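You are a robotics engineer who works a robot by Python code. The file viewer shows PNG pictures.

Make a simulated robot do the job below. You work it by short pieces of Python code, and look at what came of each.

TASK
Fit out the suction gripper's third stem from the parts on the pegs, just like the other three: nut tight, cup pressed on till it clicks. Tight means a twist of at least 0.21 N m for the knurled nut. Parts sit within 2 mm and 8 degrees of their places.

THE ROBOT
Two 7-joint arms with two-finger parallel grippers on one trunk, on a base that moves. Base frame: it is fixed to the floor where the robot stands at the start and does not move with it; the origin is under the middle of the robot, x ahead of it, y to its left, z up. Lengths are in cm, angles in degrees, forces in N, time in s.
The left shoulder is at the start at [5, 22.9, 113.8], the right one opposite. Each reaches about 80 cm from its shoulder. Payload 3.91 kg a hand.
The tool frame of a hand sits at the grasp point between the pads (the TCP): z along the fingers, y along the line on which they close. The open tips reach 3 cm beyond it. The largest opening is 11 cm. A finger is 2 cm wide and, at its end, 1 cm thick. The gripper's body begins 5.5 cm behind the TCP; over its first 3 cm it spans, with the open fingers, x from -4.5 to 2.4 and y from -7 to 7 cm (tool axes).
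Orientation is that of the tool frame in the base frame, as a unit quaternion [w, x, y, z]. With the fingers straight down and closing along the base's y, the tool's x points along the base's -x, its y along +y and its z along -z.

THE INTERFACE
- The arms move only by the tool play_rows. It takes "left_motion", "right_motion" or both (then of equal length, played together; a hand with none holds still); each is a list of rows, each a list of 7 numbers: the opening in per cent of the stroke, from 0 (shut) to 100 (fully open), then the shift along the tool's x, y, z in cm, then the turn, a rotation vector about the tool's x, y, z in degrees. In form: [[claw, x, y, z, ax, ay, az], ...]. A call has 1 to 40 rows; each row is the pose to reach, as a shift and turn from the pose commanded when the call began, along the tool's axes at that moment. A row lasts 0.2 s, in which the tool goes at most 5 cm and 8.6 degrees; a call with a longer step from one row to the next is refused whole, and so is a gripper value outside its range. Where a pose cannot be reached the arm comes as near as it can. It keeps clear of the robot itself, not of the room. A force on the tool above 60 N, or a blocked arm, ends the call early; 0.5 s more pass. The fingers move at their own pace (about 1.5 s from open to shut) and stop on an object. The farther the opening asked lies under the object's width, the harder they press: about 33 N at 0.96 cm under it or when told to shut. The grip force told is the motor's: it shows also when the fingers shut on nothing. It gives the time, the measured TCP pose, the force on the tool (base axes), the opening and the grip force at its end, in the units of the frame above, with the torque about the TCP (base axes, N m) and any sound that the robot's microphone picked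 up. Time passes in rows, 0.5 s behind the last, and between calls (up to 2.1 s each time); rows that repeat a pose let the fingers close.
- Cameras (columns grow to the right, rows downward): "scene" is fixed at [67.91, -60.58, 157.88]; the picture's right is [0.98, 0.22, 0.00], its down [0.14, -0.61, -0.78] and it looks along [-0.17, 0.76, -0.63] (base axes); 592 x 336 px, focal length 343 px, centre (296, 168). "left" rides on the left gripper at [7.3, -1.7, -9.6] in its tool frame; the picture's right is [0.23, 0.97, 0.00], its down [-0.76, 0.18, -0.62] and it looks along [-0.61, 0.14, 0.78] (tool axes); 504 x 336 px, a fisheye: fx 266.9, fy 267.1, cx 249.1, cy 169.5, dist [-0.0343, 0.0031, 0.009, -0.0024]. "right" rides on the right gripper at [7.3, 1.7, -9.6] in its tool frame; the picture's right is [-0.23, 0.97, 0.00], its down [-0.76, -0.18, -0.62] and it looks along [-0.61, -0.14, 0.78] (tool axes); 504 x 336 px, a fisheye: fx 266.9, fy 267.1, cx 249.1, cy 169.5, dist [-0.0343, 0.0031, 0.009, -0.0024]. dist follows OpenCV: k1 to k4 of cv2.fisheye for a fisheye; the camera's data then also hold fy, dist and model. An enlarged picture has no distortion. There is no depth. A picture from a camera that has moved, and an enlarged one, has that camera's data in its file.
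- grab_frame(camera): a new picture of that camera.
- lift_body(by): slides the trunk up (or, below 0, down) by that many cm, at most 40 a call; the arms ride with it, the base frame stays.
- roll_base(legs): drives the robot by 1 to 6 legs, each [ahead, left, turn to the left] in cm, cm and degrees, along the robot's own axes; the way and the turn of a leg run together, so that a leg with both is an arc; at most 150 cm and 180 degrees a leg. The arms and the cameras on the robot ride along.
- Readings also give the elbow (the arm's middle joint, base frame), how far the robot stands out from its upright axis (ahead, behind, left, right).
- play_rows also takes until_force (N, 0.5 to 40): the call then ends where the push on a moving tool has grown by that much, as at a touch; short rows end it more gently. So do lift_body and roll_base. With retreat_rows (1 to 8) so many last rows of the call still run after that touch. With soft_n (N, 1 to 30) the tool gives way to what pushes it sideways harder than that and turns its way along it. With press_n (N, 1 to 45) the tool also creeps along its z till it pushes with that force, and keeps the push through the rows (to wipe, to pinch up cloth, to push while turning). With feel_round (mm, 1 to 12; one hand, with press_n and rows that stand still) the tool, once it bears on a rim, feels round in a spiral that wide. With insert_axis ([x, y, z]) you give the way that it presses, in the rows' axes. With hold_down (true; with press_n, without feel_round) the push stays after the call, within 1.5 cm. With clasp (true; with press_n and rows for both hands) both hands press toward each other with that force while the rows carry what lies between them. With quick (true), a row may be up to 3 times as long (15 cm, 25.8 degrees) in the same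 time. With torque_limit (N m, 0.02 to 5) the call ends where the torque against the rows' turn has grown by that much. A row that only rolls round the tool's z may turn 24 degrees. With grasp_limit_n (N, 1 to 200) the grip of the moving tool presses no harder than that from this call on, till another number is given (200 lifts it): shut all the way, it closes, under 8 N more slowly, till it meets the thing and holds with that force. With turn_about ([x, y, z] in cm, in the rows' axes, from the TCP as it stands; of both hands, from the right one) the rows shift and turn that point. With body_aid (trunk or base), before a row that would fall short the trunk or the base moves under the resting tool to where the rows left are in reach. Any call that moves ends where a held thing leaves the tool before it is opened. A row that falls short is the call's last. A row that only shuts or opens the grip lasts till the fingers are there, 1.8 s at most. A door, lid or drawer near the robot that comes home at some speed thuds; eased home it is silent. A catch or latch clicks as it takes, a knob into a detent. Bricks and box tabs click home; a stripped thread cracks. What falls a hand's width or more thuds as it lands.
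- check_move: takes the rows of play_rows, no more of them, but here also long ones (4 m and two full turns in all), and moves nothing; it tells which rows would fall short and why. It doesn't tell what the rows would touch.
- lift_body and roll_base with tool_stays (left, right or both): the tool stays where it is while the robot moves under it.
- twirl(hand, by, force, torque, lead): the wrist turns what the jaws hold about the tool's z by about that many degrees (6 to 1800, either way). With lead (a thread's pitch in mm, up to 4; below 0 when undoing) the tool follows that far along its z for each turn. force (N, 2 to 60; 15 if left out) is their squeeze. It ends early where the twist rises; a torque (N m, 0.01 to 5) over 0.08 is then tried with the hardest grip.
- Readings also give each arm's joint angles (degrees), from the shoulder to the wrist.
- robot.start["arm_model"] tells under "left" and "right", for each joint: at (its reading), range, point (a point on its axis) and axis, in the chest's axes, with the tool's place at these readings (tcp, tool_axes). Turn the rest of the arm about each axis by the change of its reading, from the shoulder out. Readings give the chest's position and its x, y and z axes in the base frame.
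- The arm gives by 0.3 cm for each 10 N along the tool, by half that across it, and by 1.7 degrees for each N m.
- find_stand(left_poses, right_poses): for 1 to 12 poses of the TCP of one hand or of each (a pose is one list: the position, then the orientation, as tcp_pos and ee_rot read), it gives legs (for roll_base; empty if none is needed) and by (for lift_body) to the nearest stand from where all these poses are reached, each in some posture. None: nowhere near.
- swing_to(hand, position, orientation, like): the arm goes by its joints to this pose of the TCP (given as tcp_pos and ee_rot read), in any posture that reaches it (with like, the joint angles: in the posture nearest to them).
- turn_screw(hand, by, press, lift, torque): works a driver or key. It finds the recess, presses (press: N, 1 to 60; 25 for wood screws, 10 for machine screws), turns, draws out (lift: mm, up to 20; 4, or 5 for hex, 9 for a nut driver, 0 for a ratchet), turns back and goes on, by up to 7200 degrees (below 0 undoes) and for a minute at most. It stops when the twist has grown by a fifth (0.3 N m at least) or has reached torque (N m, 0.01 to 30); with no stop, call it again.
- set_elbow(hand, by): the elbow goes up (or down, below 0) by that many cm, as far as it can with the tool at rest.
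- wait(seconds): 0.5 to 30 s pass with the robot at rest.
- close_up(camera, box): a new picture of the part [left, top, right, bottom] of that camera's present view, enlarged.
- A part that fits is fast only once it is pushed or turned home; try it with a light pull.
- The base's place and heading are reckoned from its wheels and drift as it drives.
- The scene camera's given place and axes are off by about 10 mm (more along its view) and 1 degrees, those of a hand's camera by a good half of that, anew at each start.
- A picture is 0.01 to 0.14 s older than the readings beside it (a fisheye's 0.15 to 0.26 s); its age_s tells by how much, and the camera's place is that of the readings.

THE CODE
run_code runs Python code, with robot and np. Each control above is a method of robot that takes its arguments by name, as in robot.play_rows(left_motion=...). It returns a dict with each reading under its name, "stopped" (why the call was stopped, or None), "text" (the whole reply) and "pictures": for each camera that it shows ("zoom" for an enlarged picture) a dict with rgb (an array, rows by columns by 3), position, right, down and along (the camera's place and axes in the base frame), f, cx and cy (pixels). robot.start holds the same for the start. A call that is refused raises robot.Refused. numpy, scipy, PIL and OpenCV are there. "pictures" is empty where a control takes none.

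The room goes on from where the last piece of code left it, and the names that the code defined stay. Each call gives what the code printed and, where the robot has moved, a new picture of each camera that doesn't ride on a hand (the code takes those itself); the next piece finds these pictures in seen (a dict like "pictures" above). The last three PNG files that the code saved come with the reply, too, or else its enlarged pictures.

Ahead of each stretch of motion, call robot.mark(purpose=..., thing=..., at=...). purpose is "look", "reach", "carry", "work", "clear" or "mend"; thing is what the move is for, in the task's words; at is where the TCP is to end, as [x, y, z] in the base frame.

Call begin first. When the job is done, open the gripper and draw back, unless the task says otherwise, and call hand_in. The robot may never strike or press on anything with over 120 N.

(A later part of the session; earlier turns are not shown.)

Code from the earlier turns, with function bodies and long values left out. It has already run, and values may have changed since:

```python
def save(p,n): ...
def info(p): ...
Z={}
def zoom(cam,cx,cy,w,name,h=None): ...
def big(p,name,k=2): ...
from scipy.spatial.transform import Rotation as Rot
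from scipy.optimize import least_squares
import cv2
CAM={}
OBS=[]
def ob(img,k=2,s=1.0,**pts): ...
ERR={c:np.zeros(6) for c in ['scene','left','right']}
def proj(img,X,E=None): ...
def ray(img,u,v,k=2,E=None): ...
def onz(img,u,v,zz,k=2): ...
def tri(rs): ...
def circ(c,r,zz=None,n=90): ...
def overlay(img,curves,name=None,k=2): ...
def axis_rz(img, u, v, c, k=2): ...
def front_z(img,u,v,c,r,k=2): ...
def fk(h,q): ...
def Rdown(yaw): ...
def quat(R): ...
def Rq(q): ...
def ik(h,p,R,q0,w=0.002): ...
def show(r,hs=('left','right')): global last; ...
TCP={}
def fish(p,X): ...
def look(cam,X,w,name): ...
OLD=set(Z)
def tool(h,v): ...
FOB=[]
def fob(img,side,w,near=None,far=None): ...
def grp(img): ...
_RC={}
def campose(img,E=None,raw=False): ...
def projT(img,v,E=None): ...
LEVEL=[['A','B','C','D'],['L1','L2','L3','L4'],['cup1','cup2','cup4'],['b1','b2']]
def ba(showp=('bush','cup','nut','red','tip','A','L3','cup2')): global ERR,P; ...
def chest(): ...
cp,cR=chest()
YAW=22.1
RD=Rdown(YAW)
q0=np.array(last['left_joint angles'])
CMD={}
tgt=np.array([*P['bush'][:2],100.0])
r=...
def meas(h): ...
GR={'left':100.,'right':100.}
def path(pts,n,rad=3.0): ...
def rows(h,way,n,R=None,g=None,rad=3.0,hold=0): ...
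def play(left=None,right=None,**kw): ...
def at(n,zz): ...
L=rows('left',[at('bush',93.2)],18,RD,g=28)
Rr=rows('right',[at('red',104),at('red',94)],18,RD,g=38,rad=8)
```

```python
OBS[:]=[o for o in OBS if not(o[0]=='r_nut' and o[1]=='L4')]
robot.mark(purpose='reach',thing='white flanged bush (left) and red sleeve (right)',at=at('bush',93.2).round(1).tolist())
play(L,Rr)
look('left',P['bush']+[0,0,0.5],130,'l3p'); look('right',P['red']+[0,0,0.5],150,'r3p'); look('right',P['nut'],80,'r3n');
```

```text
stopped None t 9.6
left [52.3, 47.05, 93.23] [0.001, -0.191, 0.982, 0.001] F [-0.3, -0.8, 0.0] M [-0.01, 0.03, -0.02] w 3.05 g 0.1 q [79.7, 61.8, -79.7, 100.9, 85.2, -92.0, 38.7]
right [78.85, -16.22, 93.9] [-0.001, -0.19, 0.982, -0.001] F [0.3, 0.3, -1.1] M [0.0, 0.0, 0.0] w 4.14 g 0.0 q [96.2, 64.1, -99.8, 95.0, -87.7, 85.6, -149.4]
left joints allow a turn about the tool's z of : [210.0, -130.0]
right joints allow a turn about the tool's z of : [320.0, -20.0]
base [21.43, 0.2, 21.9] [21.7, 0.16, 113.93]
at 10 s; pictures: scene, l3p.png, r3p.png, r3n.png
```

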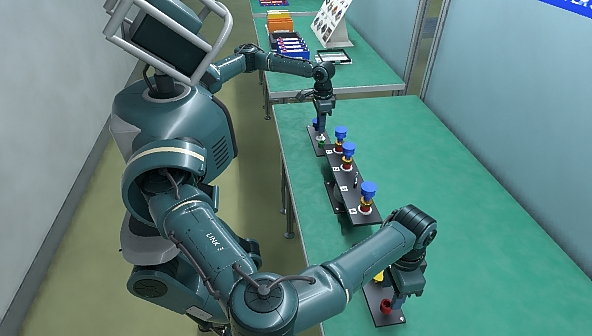

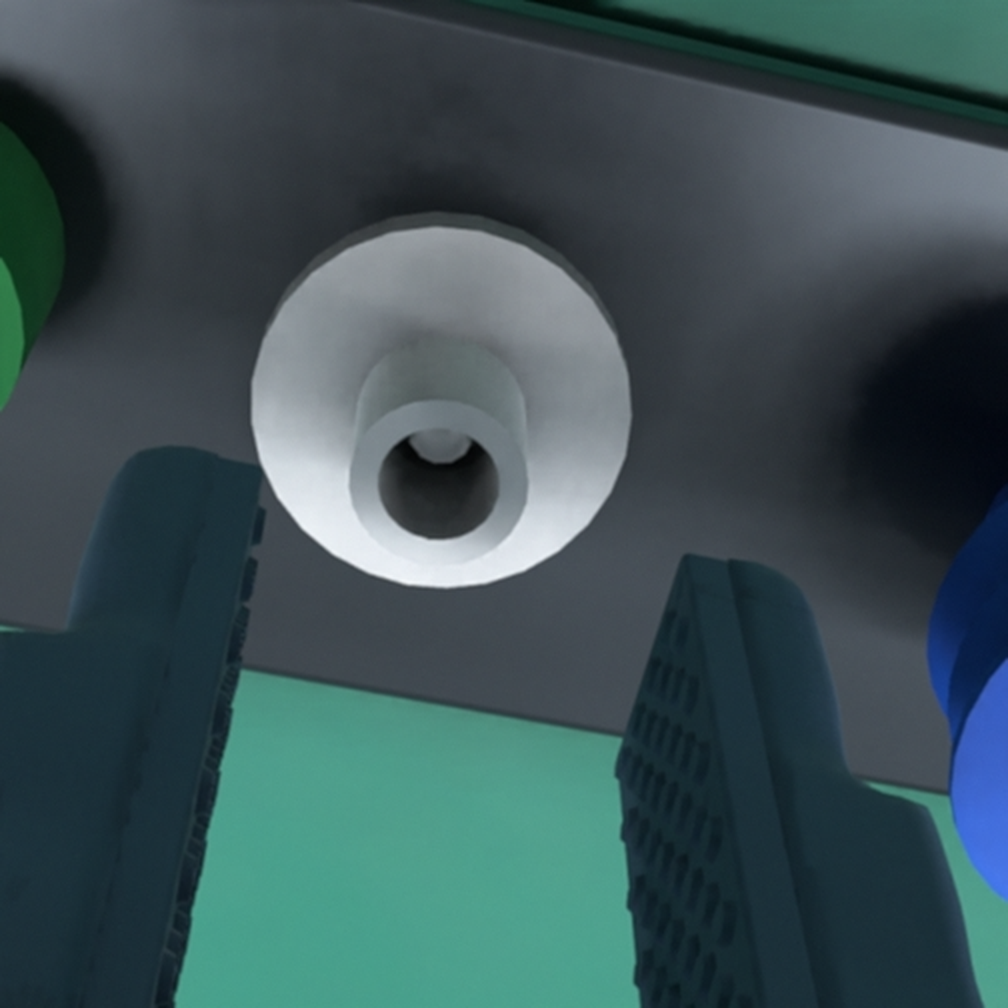

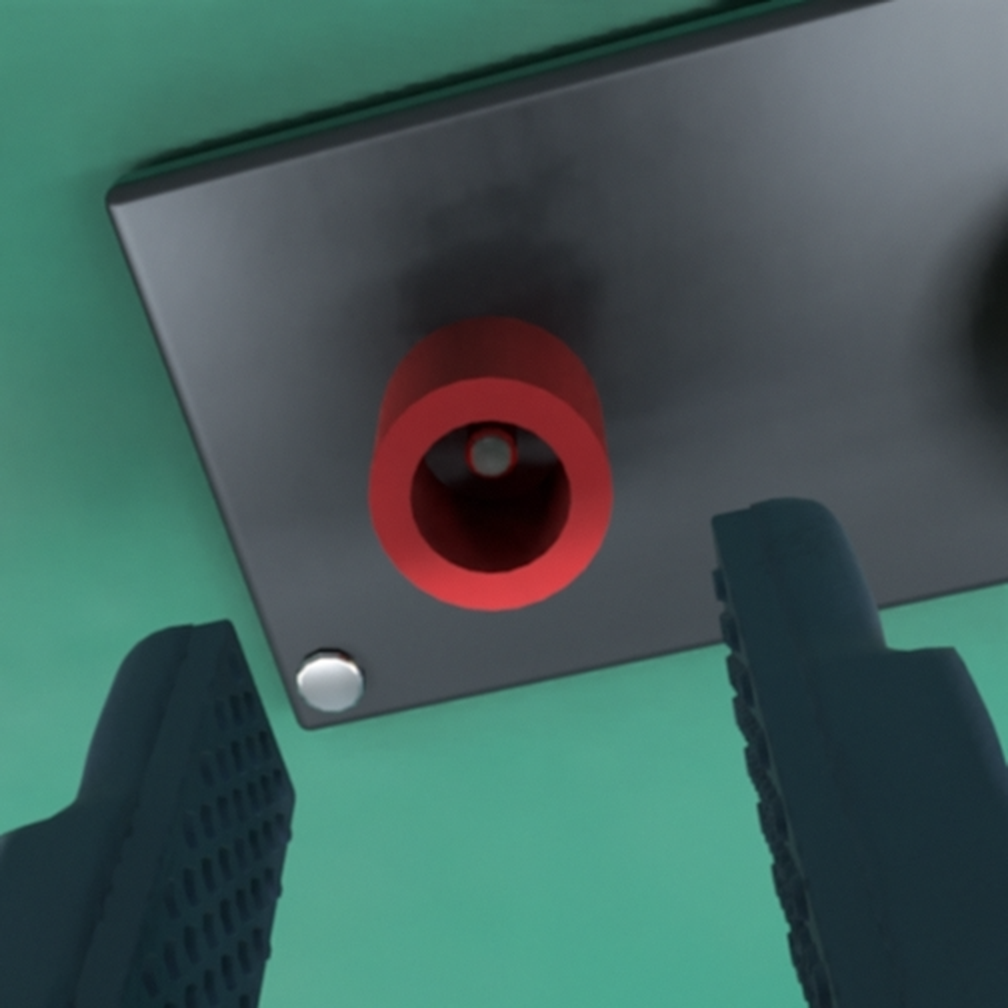

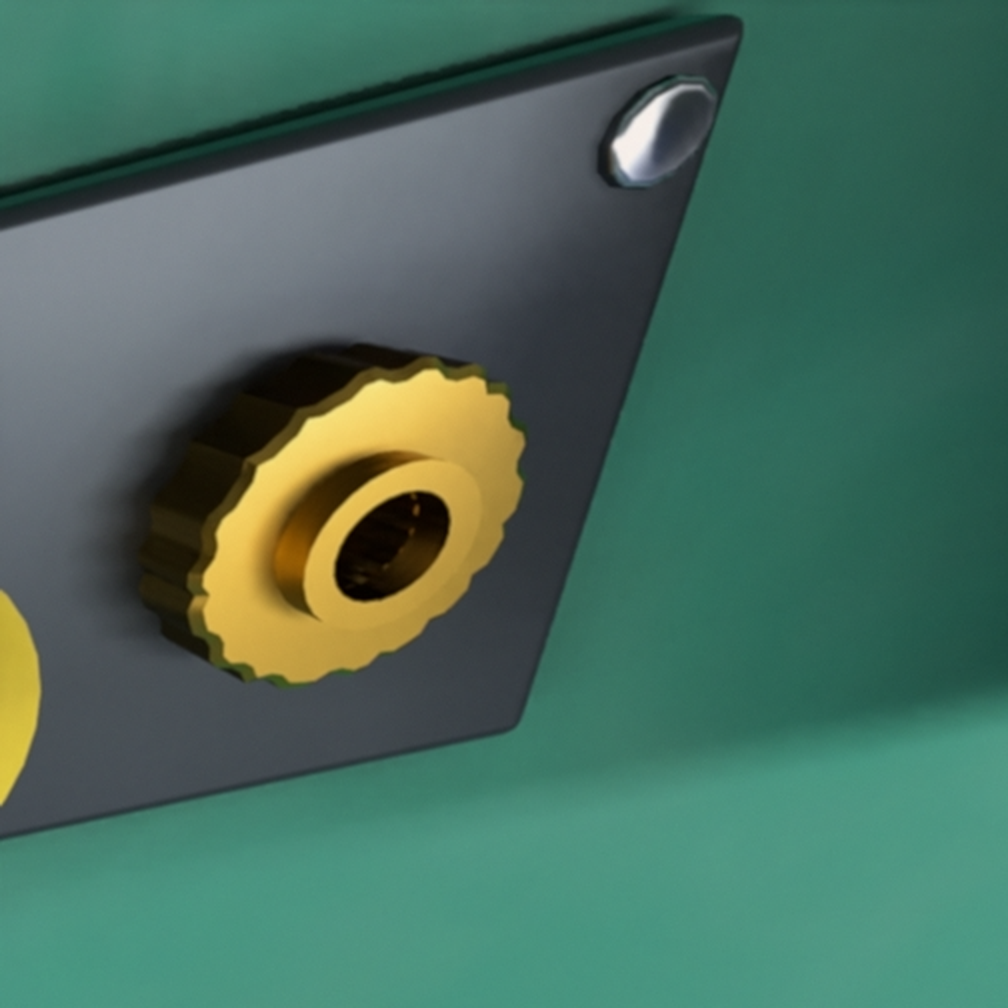

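```python
ob('l3p',s=1.5,bush=(439,484)); ob('r3p',s=1.5,red=(491,497),D=(330,682)); ob('r3n',s=2,nut=(392,546),C=(658,133))
fob('l3p',-1,3.05,(262,464)); fob('l3p',1,3.05,(684,553),(615,768))
fob('r3p',-1,4.14,(231,619),(296,797)); fob('r3p',1,4.14,(711,516))
ba()
def rel(img,X):
    # world point (as fitted) -> tool frame at the time of that picture
    t,R=campose(img); t0,R0=campose(img,raw=True); Xr=t0+R0@(R.T@(np.asarray(X)-t)); return TCP[img][1].T@(Xr-TCP[img][0])
print(rel('l3p',P['bush']),rel('r3p',P['red']))
b=P['bush']; overlay('l3p',[circ(b,.5),circ(b,.775),circ(b,1.8,b[2]-1.5),circ(b,1.8,b[2]-1.8),circ(b,.775,b[2]-1.5)])
b=P['red']; overlay('r3p',[circ(b,.825),circ(b,1.25),circ(b,1.25,b[2]-1.9)])
b=P['nut']; overlay('r3n',[circ(b,.5),circ(b,.8),circ(b,.8,b[2]-.5),circ(b,1.6,b[2]-.5),circ(b,1.6,b[2]-1.7)])
```

```text
rms 0.5 fing [ 2.9 -1.3  1.4  0.8  2.7  0.5  2.   2.1  1.8 -2.2  2.7 -0.2  3.6 -2.4
  2.8 -0.9 -3.2  1.7 -3.6 -0.1 -2.2 -3.6 -4.1  1.6 -3.3  1.8 -3.4  2.3]
scene [ 0.63  0.03  0.6   0.61 -0.48 -0.62] [0.23 0.15 0.16 0.07 0.11 0.11]
left [ 0.5   0.27 -0.18 -0.35 -0.29  0.37] [0.02 0.04 0.05 0.1  0.06 0.05]
right [-0.01  0.55  0.27  0.85  0.65 -0.14] [0.02 0.04 0.05 0.09 0.07 0.05]
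drift [-0.04 -0.12  0.5 ] [0.08 0.08 0.06]
fing [0.98 0.1  3.01] [0.   0.01 0.05]
left[28.54, 32.15, 136.4] [-0.06 -0.04  0.02 -0.06  0.    0.02] 
right[21.5, 0.02, 135.3] [ 0.06  0.03 -0.06  0.01 -0.01 -0.04] 
left[36.07, 40.53, 136.36] [-0.02  0.02  0.09 -0.02 -0.03 -0.  ] 
right[41.5, 8.21, 135.32] [-0.01 -0.02 -0.04 -0.09 -0.   -0.01] 
left[46.68, 42.91, 109.59] [ 0.06 -0.04 -0.02 -0.01  0.01 -0.06] 
left[46.24, 42.63, 102.79] [-0.07  0.04 -0.02  0.01  0.02  0.01] 
right[71.35, -17.29, 103.44] [ 0.04  0.01  0.04  0.02 -0.   -0.01] 
bush [52.37 47.1  87.53] [0.05 0.04 0.08]
cup [49.82 53.11 89.84] [0.05 0.05 0.09]
nut [73.67 -4.05 87.37] [0.06 0.04 0.08]
red [ 78.64 -16.22  87.62] [0.06 0.05 0.08]
tip [67.88 15.04 97.79] [0.05 0.04 0.08]
A [46.29 54.68 85.82] [0.05 0.05 0.08]
L3 [64.93 13.79 92.39] [0.05 0.04 0.08]
cup2 [ 64.47  23.34 100.63] [0.05 0.04 0.08]
[-0.12612676 -0.05524168  5.68115903] [0.2221646  0.08631193 6.32268577]
at 10 s; pictures: l3p_o.png, r3p_o.png, r3n_o.png
```

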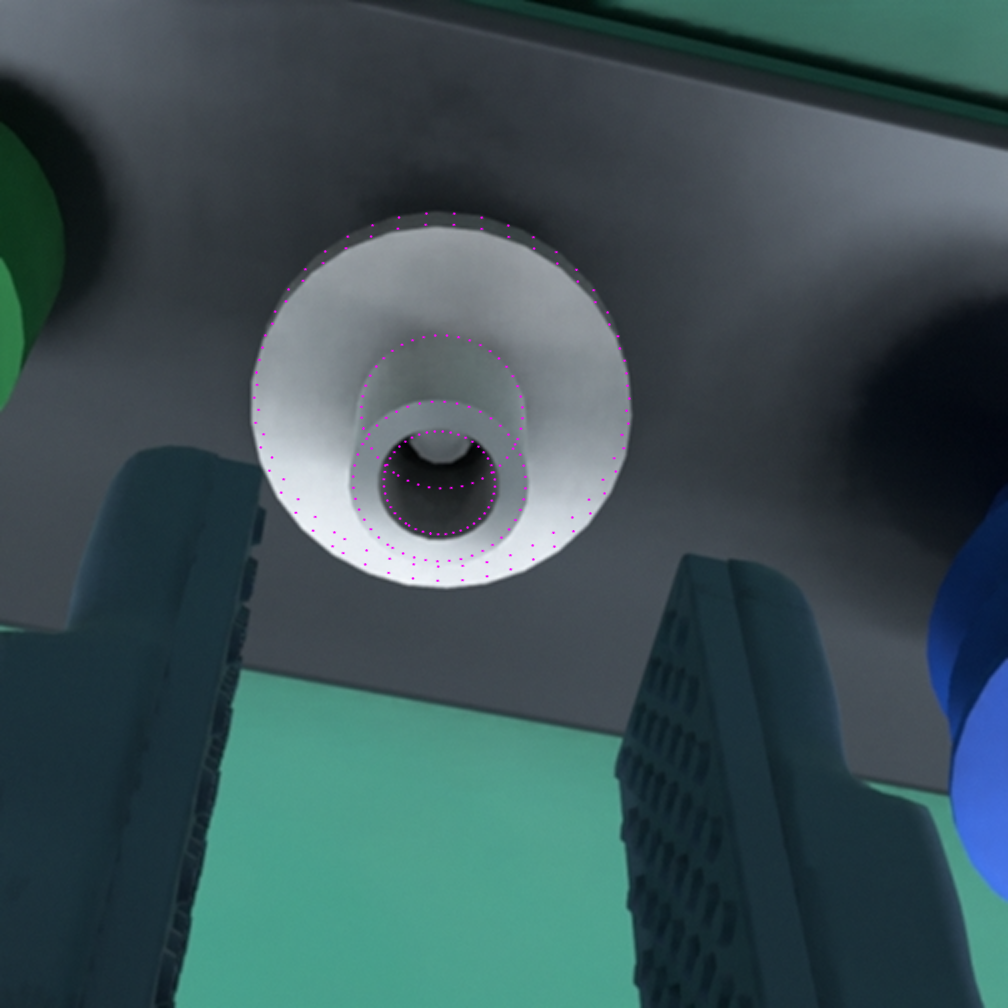

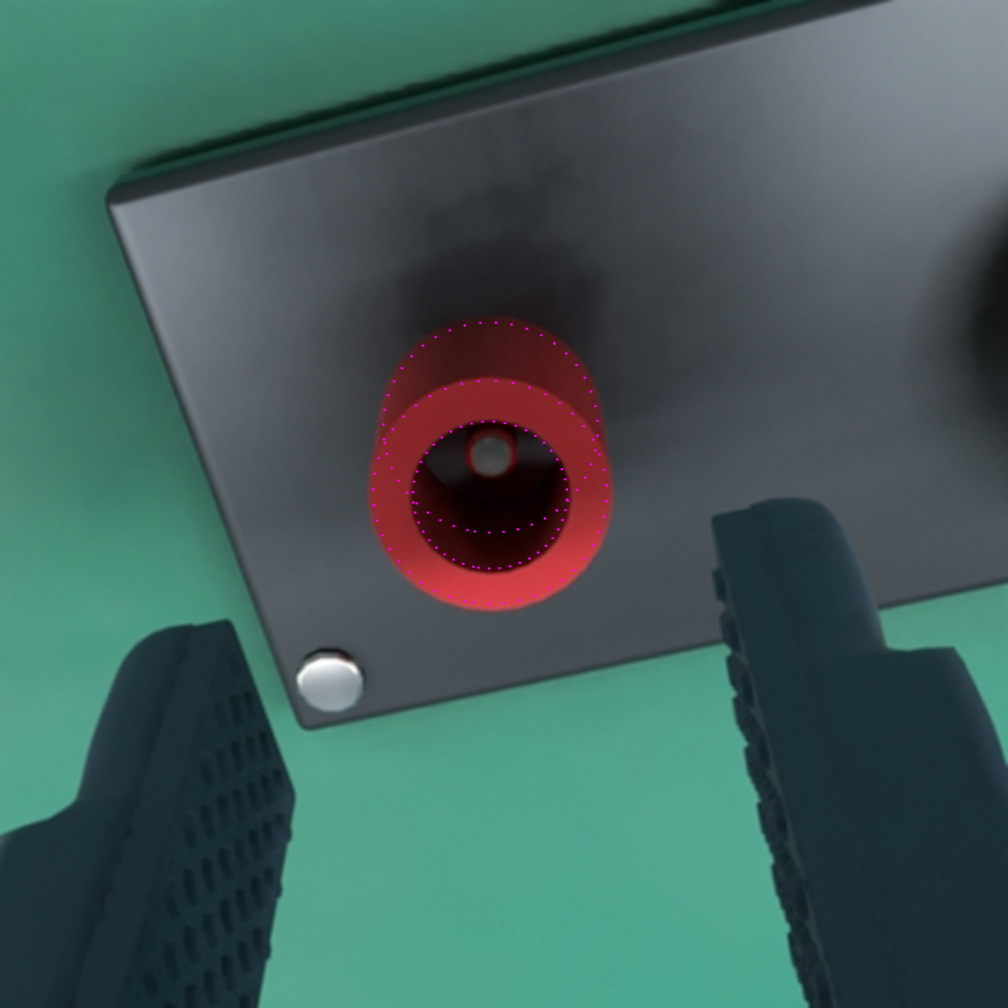

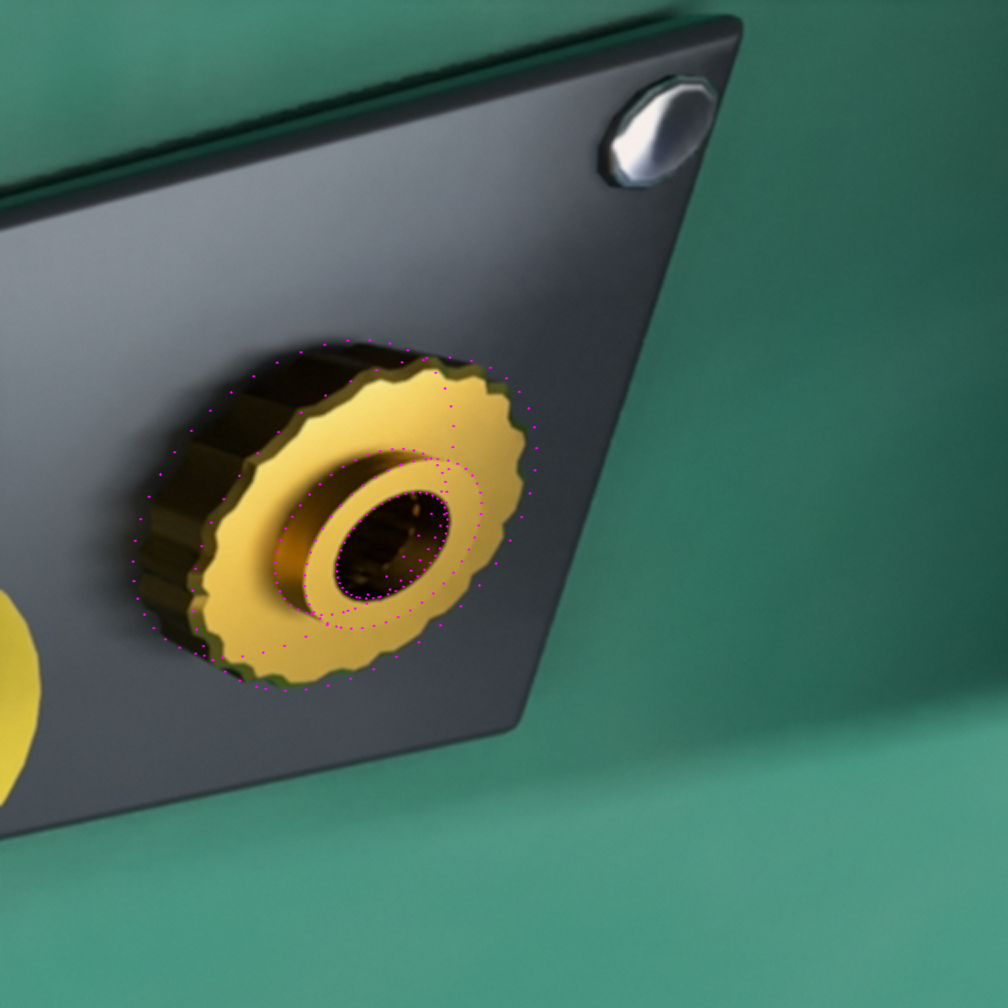

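```python
import inspect
ERR['fing']=np.r_[ERR['fing'][:3],0.]
def ba(showp=('bush','cup','nut','red','tip','A','L3','cup2'),verbose=False):
    global ERR,P
    names=sorted({o[1] for o in OBS})
    pri={'scene':([0]*6,[.7,.7,1.2,.7,.7,.7]),'left':([0]*6,[.4,.4,.6,.4,.4,.4]),'right':([0]*6,[.4,.4,.6,.4,.4,.4]),'drift':([0]*3,[.4,.4,.4]),'fing':([1,0.05,3.0,0],[.2,.1,.05,.2])}
    for o in OBS:
        if CAM[o[0]]!='scene': pri[grp(o[0])]=([0]*6,[.05]*3+[.05]*3)
    keys=list(pri); x0=[ERR.get(k,np.array(pri[k][0],float)) for k in keys]+[P[n] if n in P else tri([ray(o[0],o[2],o[3],1) for o in OBS if o[1]==n]) for n in names]
    idx=np.cumsum([0]+[len(a) for a in x0])
    def un(x):
        pa=[x[idx[i]:idx[i+1]] for i in range(len(x0))]; return dict(zip(keys,pa)),dict(zip(names,pa[len(keys):]))
    def f(x):
        E,Pp=un(x); r=[]; cp={}
        for img,n,u,v,s in OBS:
            if img not in cp: cp[img]=campose(img,E)
            t,R=cp[img]; q=(Pp[n]-t)@R; p=Z[img]; r+=[(p['f']*q[0]/q[2]+p['cx']-u)/(0.35*s),(p['f']*q[1]/q[2]+p['cy']-v)/(0.35*s)]
        wx,dy,zt,cs=E['fing']
        for img,sx,sy,w,u,v in FOB: r+=list((projT(img,[sx*wx,sy*(w/2+dy)+(cs if w>10.9 else 0),zt],E)-[u,v])/(Z[img]['f']/1000))
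        for k in keys: r+=list((E[k]-pri[k][0])/pri[k][1])
        for g in LEVEL:
            zs=np.array([Pp[n][2] for n in g if n in Pp]); r+=list((zs-zs.mean())/0.02)
        return np.array(r)
    s=least_squares(f,np.concatenate(x0)); ERR,P=un(s.x)
    sd=np.sqrt(np.diag(np.linalg.inv(s.jac.T@s.jac))); Es,Ps=un(sd); no=2*len(OBS)
    print('rms',np.sqrt(np.mean(s.fun[:no]**2)).round(2),'fing',s.fun[no:no+2*len(FOB)].round(1) if verbose else np.abs(s.fun[no:no+2*len(FOB)]).max().round(1))
    for c in (keys if verbose else keys[-2:]): print(c,ERR[c].round(2),Es[c].round(2) if c in keys[:5] else '')
    for n in showp: print(n,P[n].round(2),Ps[n].round(2))
    for o,rr in zip(OBS,s.fun[:no].reshape(-1,2)):
        if np.abs(rr).max()>2.7: print('big',o,rr.round(1))
ba(verbose=True)
d=rel('l3p',P['bush']); print(d,rel('r3p',P['red']))
assert np.abs(d-[-.13,-.05,5.68]).max()<0.2
p0,R0=meas('left'); tg=p0+R0@(d-[0,0,1.78])
robot.mark(purpose='reach',thing='white flanged bush',at=tg.round(1).tolist())
L=rows('left',[tg],6); L+=[[0.]+L[-1][1:]]*2
play(L,grasp_limit_n=25)
look('left',tool('left',[0,0,2.5]),110,'l4p');
```

```text
rms 0.69 fing [ 0.2 -1.4 -0.9  0.5  0.  -0.3 -0.3  1.4 -0.9 -2.1  0.5  0.1  0.7 -1.5
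  0.2 -0.1  0.6  2.6 -0.4  0.6  1.  -3.1 -0.8  0.9 -0.   1.4  0.3  1.3]
scene [ 0.56  0.01  0.51  0.57 -0.44 -0.6 ] [0.18 0.11 0.13 0.06 0.09 0.09]
left [ 0.48  0.27 -0.2  -0.32 -0.39  0.39] [0.02 0.04 0.05 0.08 0.05 0.04]
right [-0.03  0.56  0.3   0.88  0.53 -0.13] [0.02 0.04 0.05 0.07 0.06 0.04]
drift [-0.01 -0.1   0.53] [0.06 0.07 0.05]
fing [ 0.98  0.09  3.01 -0.09] [0.   0.01 0.05 0.01]
left[28.54, 32.15, 136.4] [-0.04 -0.04 -0.01 -0.03  0.    0.02] 
right[21.5, 0.02, 135.3] [ 0.04  0.04 -0.02  0.04 -0.01 -0.04] 
left[36.07, 40.53, 136.36] [-0.    0.03  0.05  0.02 -0.03  0.03] 
right[41.5, 8.21, 135.32] [-0.02 -0.   -0.02 -0.05  0.    0.02] 
left[46.68, 42.91, 109.59] [ 0.08 -0.04 -0.05 -0.01  0.01 -0.06] 
left[46.24, 42.63, 102.79] [-0.07  0.03 -0.02  0.01  0.02  0.01] 
right[71.35, -17.29, 103.44] [ 0.01 -0.02  0.07  0.02  0.01  0.  ] 
bush [52.4  47.05 87.5 ] [0.04 0.04 0.07]
cup [49.87 53.06 89.81] [0.04 0.04 0.08]
nut [73.68 -4.12 87.35] [0.05 0.04 0.07]
red [ 78.64 -16.31  87.61] [0.05 0.04 0.07]
tip [67.89 14.99 97.78] [0.04 0.03 0.07]
A [46.33 54.62 85.81] [0.04 0.05 0.08]
L3 [64.95 13.73 92.38] [0.04 0.03 0.07]
cup2 [ 64.49  23.29 100.62] [0.04 0.03 0.07]
[-0.13823825 -0.10948559  5.70715779] [0.20888049 0.02615715 6.35567982]
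stopped None t 12.2
left [52.51, 46.94, 89.2] [0.001, -0.191, 0.982, 0.0] F [-0.3, -1.6, 2.7] M [-0.03, 0.03, 0.03] w 1.49 g 22.7 q [75.3, 60.8, -81.1, 99.6, 82.3, -87.2, 38.6]
left_mean force : [0.62, 0.02, 2.89]
right_mean force : [0.13, 0.23, -0.16]
left joints allow a turn about the tool's z of : [210.0, -130.0]
base [21.43, 0.19, 21.9] [21.69, 0.14, 113.93]
at 12 s; pictures: scene, l4p.png
```

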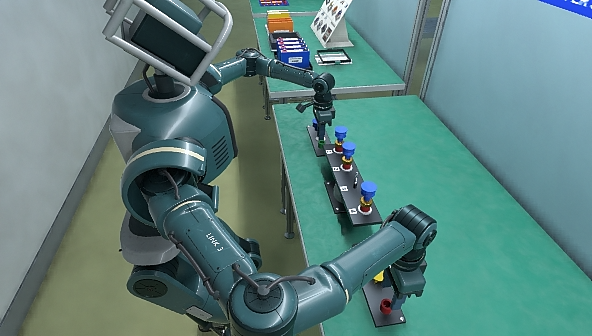

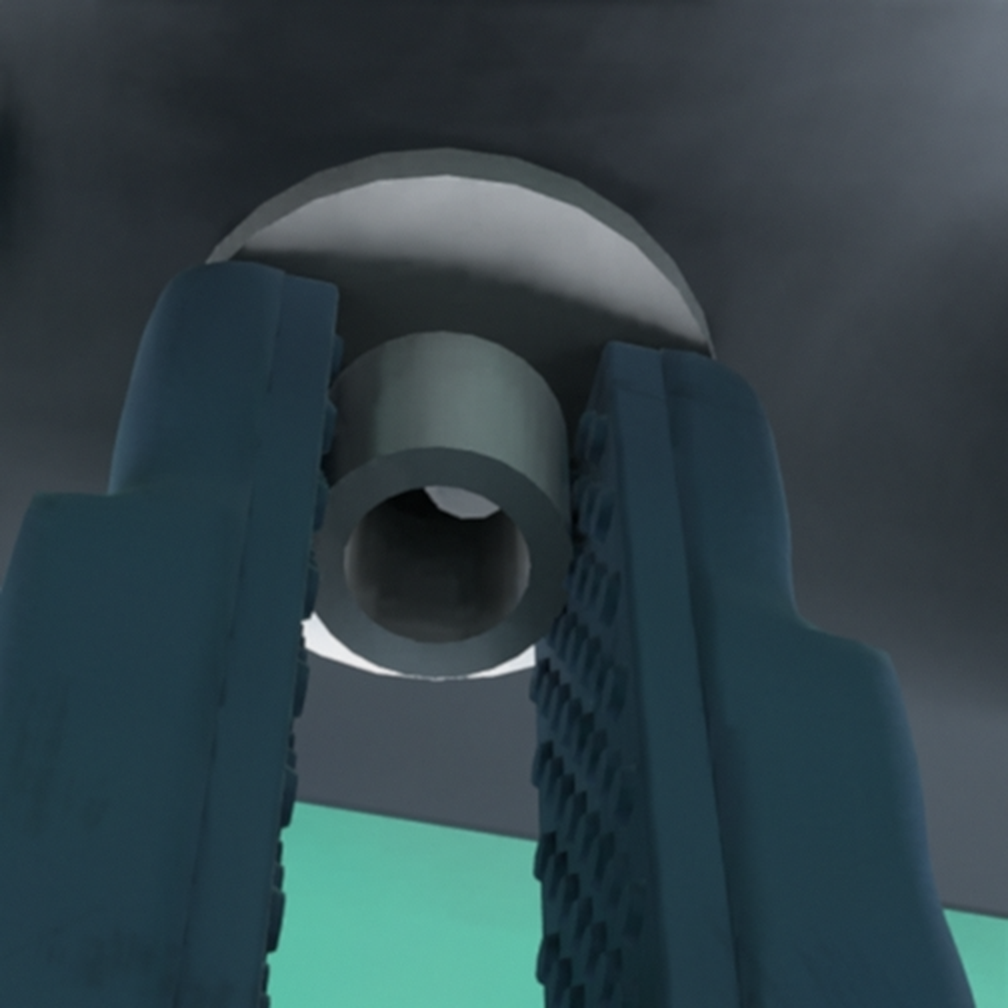

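```python
p0,_=meas('left'); tg=at('tip',102.2)
L=rows('left',[[p0[0],p0[1],107.0],at('tip',107.0),tg],20,RD,rad=7)
print(robot.check_move(left_motion=L)['text'])
robot.mark(purpose='carry',thing='white flanged bush to the third stem',at=tg.round(1).tolist())
play(L)
look('left',tool('left',[0,0,5.5]),140,'l5a'); look('left',P['L3'],300,'l5b'); look('scene',P['tip'],60,'s5');
```

```text
every row is in reach
stopped None t 16.7
left [67.83, 14.89, 101.93] [0.0, -0.191, 0.982, 0.002] F [-0.7, -0.4, 0.1] M [0.04, -0.01, 0.0] w 1.49 g 22.3 q [96.8, 5.1, -86.5, 73.5, 95.3, -96.1, 69.1]
left joints allow a turn about the tool's z of : [240.0, -100.0]
base [21.43, 0.19, 21.9] [21.7, 0.16, 113.92]
at 17 s; pictures: scene, l5a.png, l5b.png, s5.png
```

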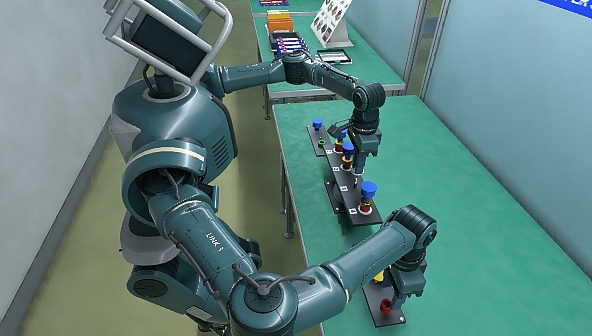

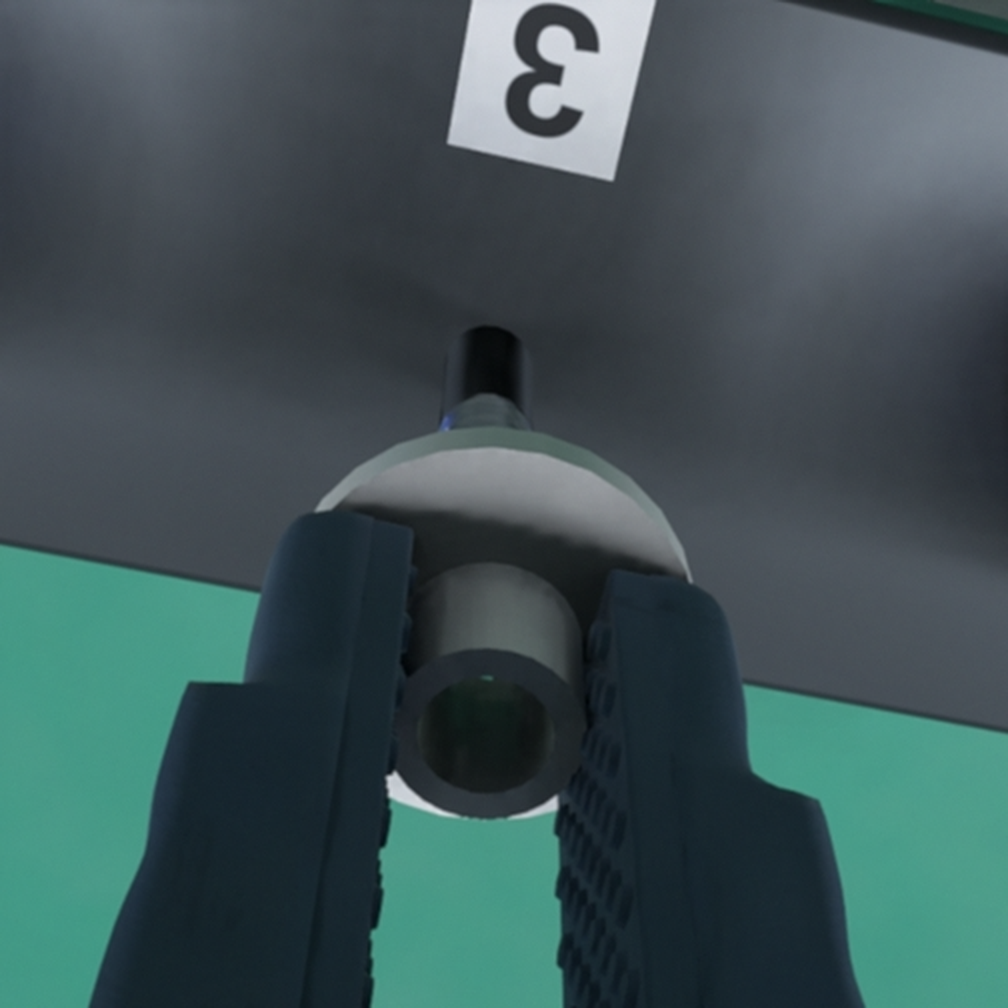

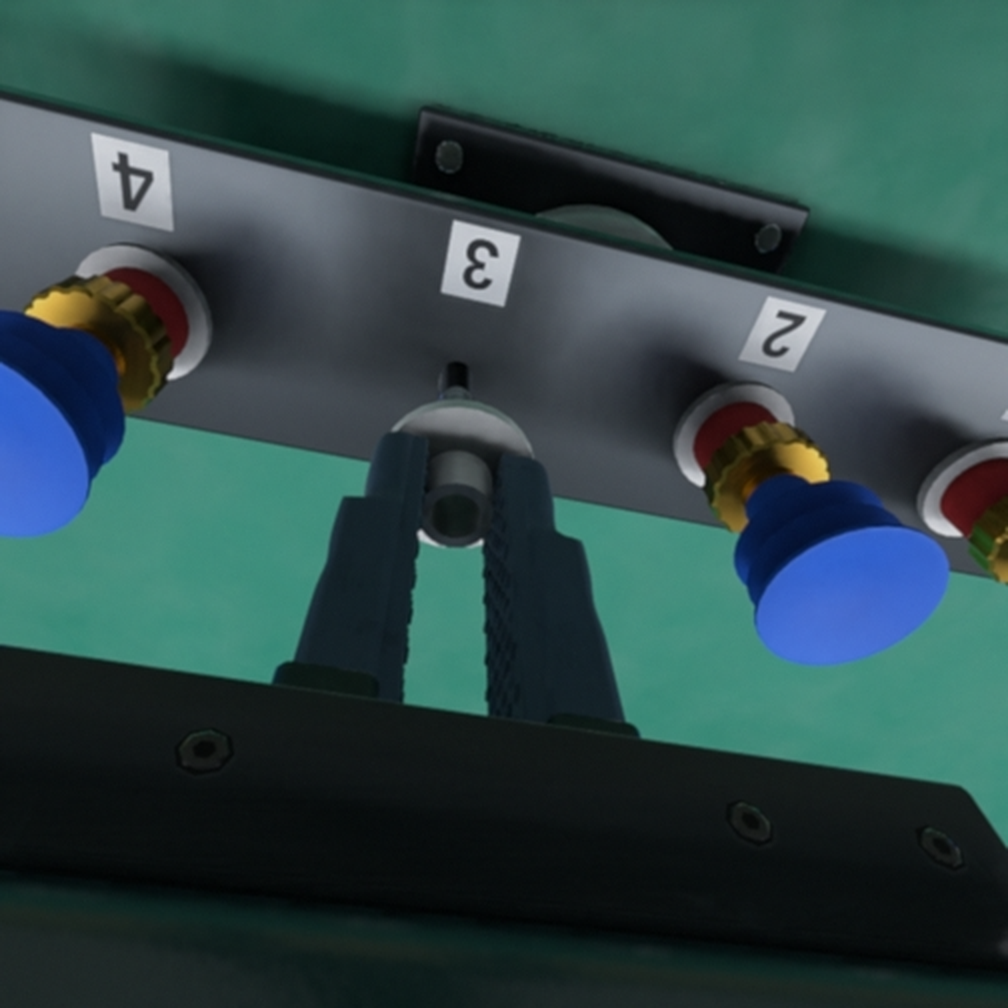

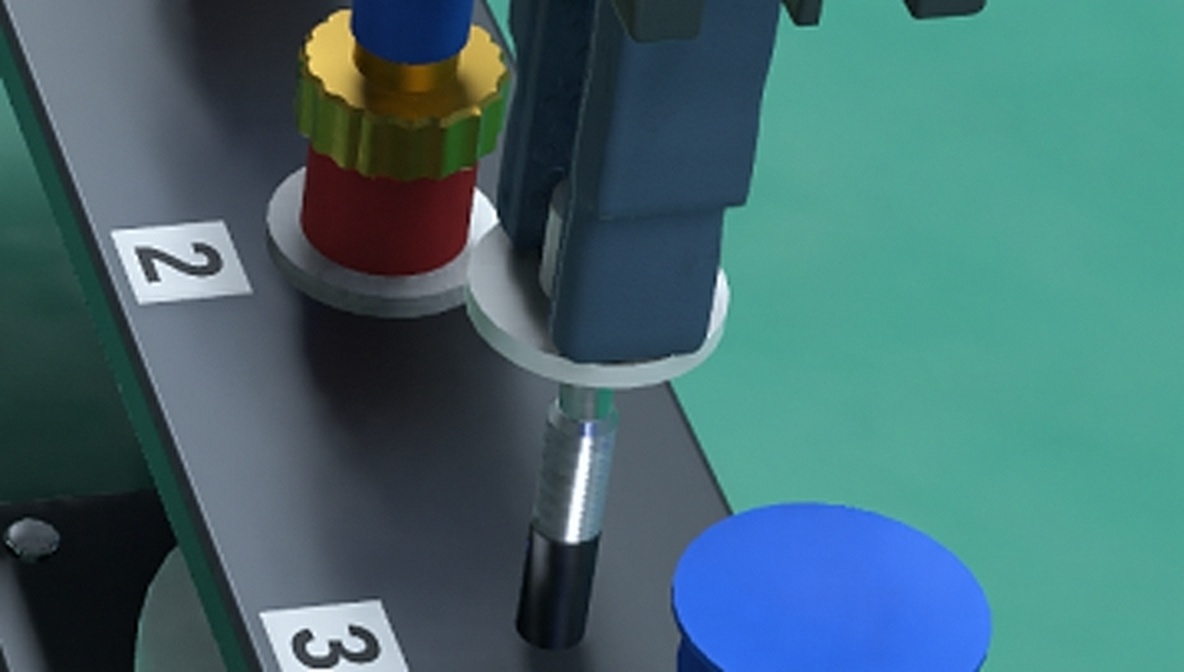

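```python
def diag(a,b,c,d):
    h=lambda p:np.r_[p,1.]; x=np.cross(np.cross(h(a),h(c)),np.cross(h(b),h(d))); return tuple(x[:2]/x[2])
ob('l5b',L4=diag((91,133),(170,151),(174,231),(98,215)),L3=diag((453,219),(521,235),(505,307),(440,292)),L2=diag((768,295),(827,309),(795,373),(738,360)),b1=(768,238),b2=(449,157))
ob('l5b',s=3,cup2=(850,596))
ba(showp=('tip','L3'))
def rayT(img,u,v,k=2):
    t,R=campose(img,raw=True); p=Z[img]; d=R@np.array([(u/k-p['cx'])/p['f'],(v/k-p['cy'])/p['f'],1]); return TCP[img][1].T@(t-TCP[img][0]),TCP[img][1].T@d
def onzT(img,u,v,zz): t,d=rayT(img,u,v); return t+d*(zz-t[2])/d[2]
def unrel(img,v):
    t,R=campose(img); t0,R0=campose(img,raw=True); Xr=TCP[img][0]+np.asarray(v)@TCP[img][1].T; return t+((Xr-t0)@R0)@R.T
print('tip in tool',rel('l5b',P['tip']))
for zz in (1.55,1.65,1.75): print(onzT('l5a',484,734,zz),onzT('l4p',437,563,zz))
hb=onzT('l5a',484,734,1.65); b=unrel('l5a',hb); t=P['tip']
cv=[circ(b,.525),circ(b,.79),circ(b,1.83,b[2]-1.5),circ(b,1.83,b[2]-1.8),circ(t,.48,P['L3'][2]-.03),circ(t,.48,P['L3'][2]+1.9),circ(t,.48,P['L3'][2]+3.9)]
overlay('l5a',cv); overlay('s5',cv)
```

```text
rms 0.69 fing 3.1
right[71.35, -17.29, 103.44] [-0.02  0.01  0.1   0.03  0.01  0.01] 
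left[61.78, 10.72, 111.48] [ 0.1  -0.07 -0.07 -0.03 -0.01 -0.02] 
tip [67.84 15.02 97.84] [0.04 0.03 0.07]
L3 [64.9  13.75 92.44] [0.03 0.03 0.07]
tip in tool [0.00742674 0.21449051 4.01763774]
[0.07303255 0.22964476 1.55      ] [-0.05086776  0.02425846  1.55      ]
[0.01079066 0.24103614 1.65      ] [-0.11318579  0.03579624  1.65      ]
[-0.05145123  0.25242751  1.75      ] [-0.17550382  0.04733401  1.75      ]
at 17 s; pictures: l5a_o.png, s5_o.png
```

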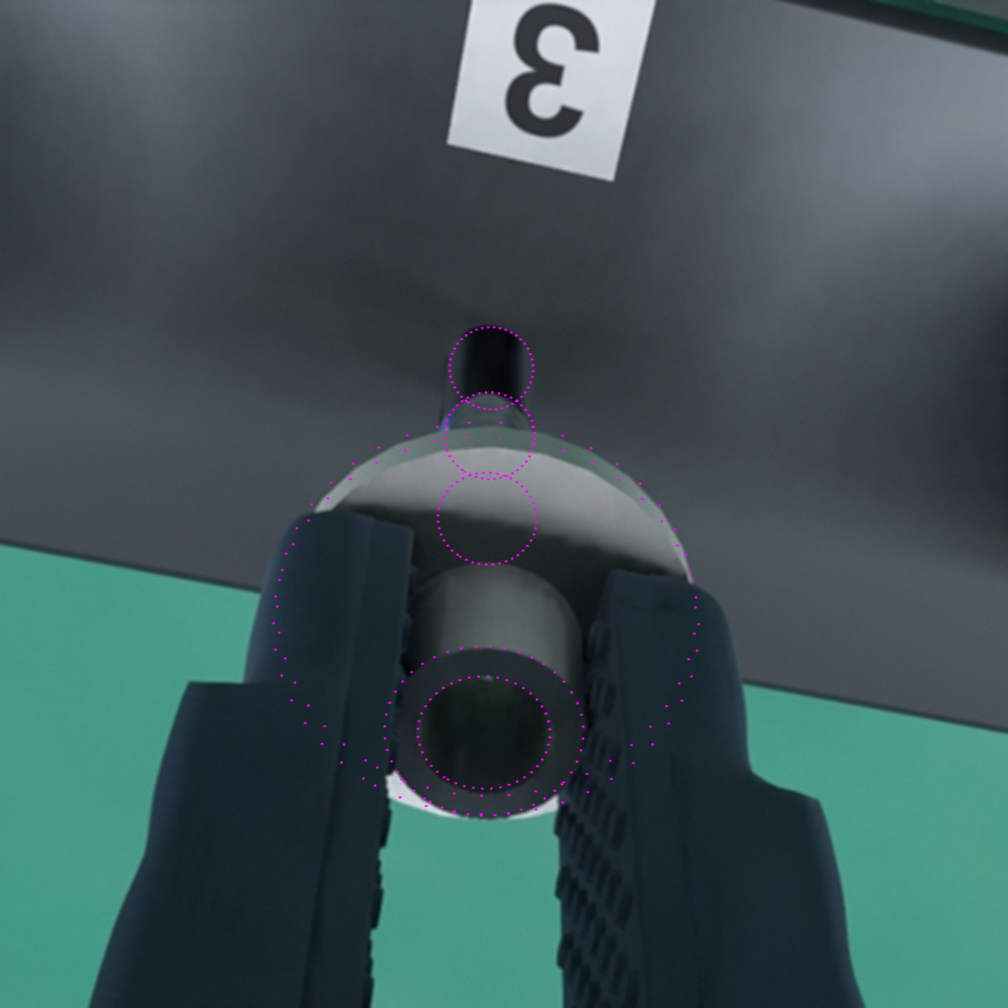

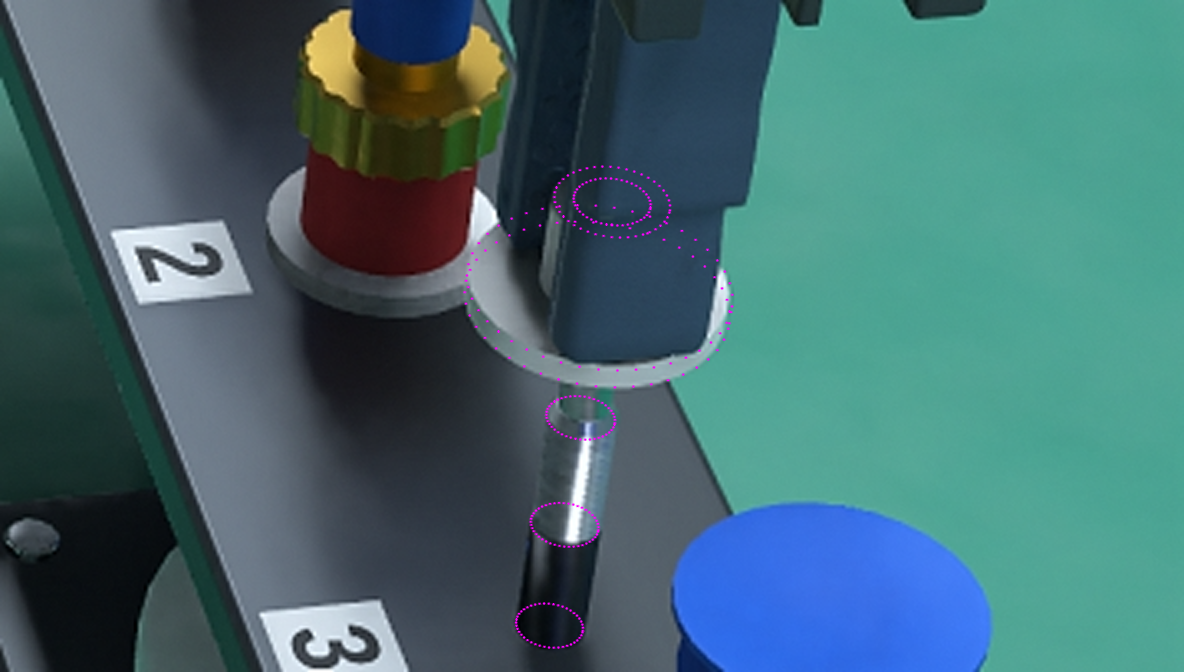

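```python
def camR(p):
    U,_,Vt=np.linalg.svd(np.array([p['right'],p['down'],p['along']],float).T); return U@Vt
MOUNT={}
for h,sg in (('left',-1),('right',1)):
    for nm,st in ((h+'0',robot.start),):
        Rt=Rq(st[h+'_ee_rot']); p=Z[nm]; MOUNT[h]=(Rt.T@(np.array(p['position'])-st[h+'_tcp_pos']),Rt.T@camR(p)); print(h,MOUNT[h][0].round(3),MOUNT[h][1].T.round(4).tolist())
for n in TCP: print(n,(TCP[n][1].T@(np.array(Z[n]['position'])-TCP[n][0])).round(2),(TCP[n][1].T@camR(Z[n]))[:,2].round(4))
r=robot.grab_frame(camera='left'); print(r.keys(), r['text'])
```

```text
left [ 7.01 -1.74 -9.67] [[0.2263, 0.9741, -0.0004], [-0.7615, 0.1767, -0.6236], [-0.6074, 0.1414, 0.7817]]
right [ 7.373  1.545 -9.647] [[-0.2246, 0.9745, 0.0012], [-0.7618, -0.1748, -0.6237], [-0.6076, -0.141, 0.7816]]
l1p [ 7.14 -1.88 -9.53] [-0.6059  0.1408  0.783 ]
l1b [ 7.14 -1.88 -9.53] [-0.6059  0.1408  0.783 ]
r1b [ 7.3   1.66 -9.55] [-0.6056 -0.1411  0.7832]
r1p [ 7.3   1.66 -9.55] [-0.6056 -0.1411  0.7832]
r1n [ 7.3   1.66 -9.55] [-0.6056 -0.1411  0.7832]
lfa [ 7.14 -1.88 -9.53] [-0.6059  0.1408  0.783 ]
lfb [ 7.14 -1.88 -9.53] [-0.6059  0.1408  0.783 ]
rfb [ 7.3   1.66 -9.55] [-0.6056 -0.1411  0.7832]
l2p [ 7.33 -1.85 -9.47] [-0.6059  0.1433  0.7825]
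l3p [ 7.25 -1.81 -9.58] [-0.6088  0.1411  0.7807]
r3p [ 7.38  1.79 -9.53] [-0.6074 -0.143   0.7814]
r3n [ 7.38  1.79 -9.53] [-0.6074 -0.143   0.7814]
l4p [ 7.09 -1.79 -9.62] [-0.6068  0.1422  0.782 ]
l5a [ 7.16 -1.56 -9.56] [-0.6061  0.1423  0.7826]
l5b [ 7.16 -1.56 -9.56] [-0.6061  0.1423  0.7826]
dict_keys(['stopped', 'text', 'taken', 'pictures']) taken
at 17 s; pictures: none, as the robot has not moved
```

```python
for h,sg in (('left',-1),('right',1)):
    MOUNT[h]=(np.array([7.26,1.71*sg,-9.57]),camR(dict(right=[-.2258*sg,.9742,0],down=[-.762,-.1766*sg,-.623],along=[-.6068,-.1408*sg,.7823])))
def tcp_from(img):
    m,Rm=MOUNT[CAM[img]]; Rt=camR(Z[img])@Rm.T; return np.array(Z[img]['position'])-Rt@m,Rt
for n in TCP: TCP[n]=tcp_from(n)
_look=look
def look(cam,X,w,name):
    p=_look(cam,X,w,name)
    if cam!='scene': TCP[name]=tcp_from(name)
    return p
fob('l4p',-1,1.49,(338,284)); fob('l4p',1,1.49,(610,340)); fob('l5a',-1,1.49,(413,528)); fob('l5a',1,1.49,(612,570))
ba(verbose=True)
print('tip in tool',rel('l5b',P['tip']),rel('l5b',P['tip']-[0,0,5.4]))
for zz in (1.55,1.65,1.75): print(onzT('l5a',484,734,zz),onzT('l4p',437,563,zz))
```

```text
rms 0.7 fing [ 0.1  0.3 -0.7  1.5  0.1 -0.2  0.1  1.1 -0.8 -0.3  0.5  1.2  0.7  0.1
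  0.1  0.7  0.4  1.3  0.6 -0.3  1.8 -3.5 -0.9 -1.  -0.3 -0.6  0.5 -0.6
 -0.1  0.6 -1.5  0.  -0.3  0.2 -0.3 -0.7]
scene [ 0.31 -0.05  0.59  0.54 -0.3  -0.63] [0.16 0.11 0.12 0.05 0.08 0.08]
left [ 0.39  0.3  -0.1  -0.29 -0.46  0.41] [0.01 0.04 0.05 0.08 0.05 0.04]
right [ 0.01  0.45  0.29  0.79  0.45 -0.05] [0.02 0.04 0.05 0.07 0.06 0.04]
drift [0.01 0.01 0.51] [0.06 0.07 0.05]
fing [ 0.97  0.09  3.01 -0.  ] [0.   0.01 0.05 0.01]
left[28.54, 32.15, 136.4] [-0.06 -0.03 -0.02 -0.03 -0.    0.01] 
right[21.5, 0.02, 135.3] [ 0.06  0.03 -0.04  0.03 -0.01 -0.04] 
left[36.07, 40.53, 136.36] [-0.02  0.05  0.04  0.04 -0.02  0.01] 
right[41.5, 8.21, 135.32] [ 0.02  0.02 -0.03 -0.06 -0.01  0.04] 
left[46.68, 42.91, 109.59] [ 0.04 -0.04 -0.01 -0.    0.03 -0.07] 
left[46.24, 42.63, 102.79] [-0.08  0.04 -0.02  0.01  0.02  0.01] 
right[71.35, -17.29, 103.44] [ 0.02 -0.02  0.14  0.03 -0.    0.01] 
left[61.78, 10.72, 111.48] [ 0.02 -0.06 -0.06 -0.02  0.01 -0.03] 
bush [52.47 46.99 87.55] [0.04 0.03 0.07]
cup [49.95 52.98 89.85] [0.04 0.04 0.07]
nut [73.64 -4.12 87.39] [0.04 0.03 0.07]
red [ 78.58 -16.29  87.65] [0.05 0.04 0.07]
tip [67.87 14.99 97.81] [0.03 0.03 0.06]
A [46.42 54.55 85.85] [0.04 0.04 0.07]
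L3 [64.93 13.73 92.42] [0.03 0.03 0.06]
cup2 [ 64.47  23.28 100.65] [0.03 0.03 0.06]
tip in tool [ 3.90264581e-03 -4.45060102e-02  4.04213606e+00] [ 2.72952618e-03 -6.74483172e-02  9.44208720e+00]
[ 0.08272767 -0.03002448  1.55      ] [ 0.0864287  -0.01502064  1.55      ]
[ 0.02040754 -0.01891436  1.65      ] [ 0.02414108 -0.00377871  1.65      ]
[-0.0419126  -0.00780425  1.75      ] [-0.03814654  0.00746322  1.75      ]
at 17 s; pictures: none, as the robot has not moved
```

```python
robot.mark(purpose='carry',thing='white flanged bush down the third stem',at=at('tip',96.0).round(1).tolist())
L=[[0,0.0,-0.04,float(zz),0,0,0] for zz in np.r_[np.arange(0.3,5.5,0.3),np.arange(5.55,6.35,0.15)]]
r=play(L,until_force=5)
look('left',tool('left',[0,0,3.5]),140,'l6a'); look('scene',P['tip']-[0,0,3],60,'s6');
```

```text
stopped stopped in row 16 (left hand): the force on the tool changed by as much as was asked; the commanded pose now lies on the row's line, as far along as the tool got t 20.4
left [68.01, 14.91, 97.99] [0.0, -0.191, 0.982, 0.002] F [1.1, -0.1, 0.7] M [0.01, 0.01, 0.0] w 1.49 g 22.6 q [92.8, 5.4, -88.2, 74.7, 92.0, -92.9, 69.6]
left joints allow a turn about the tool's z of : [240.0, -100.0]
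stopped in row 16 (left hand) : the force on the tool changed by as much as was asked; the commanded pose now lies on the row's line, as far along as the tool got
base [21.43, 0.2, 21.9] [21.69, 0.17, 113.92]
at 20 s; pictures: scene, l6a.png, s6.png
```

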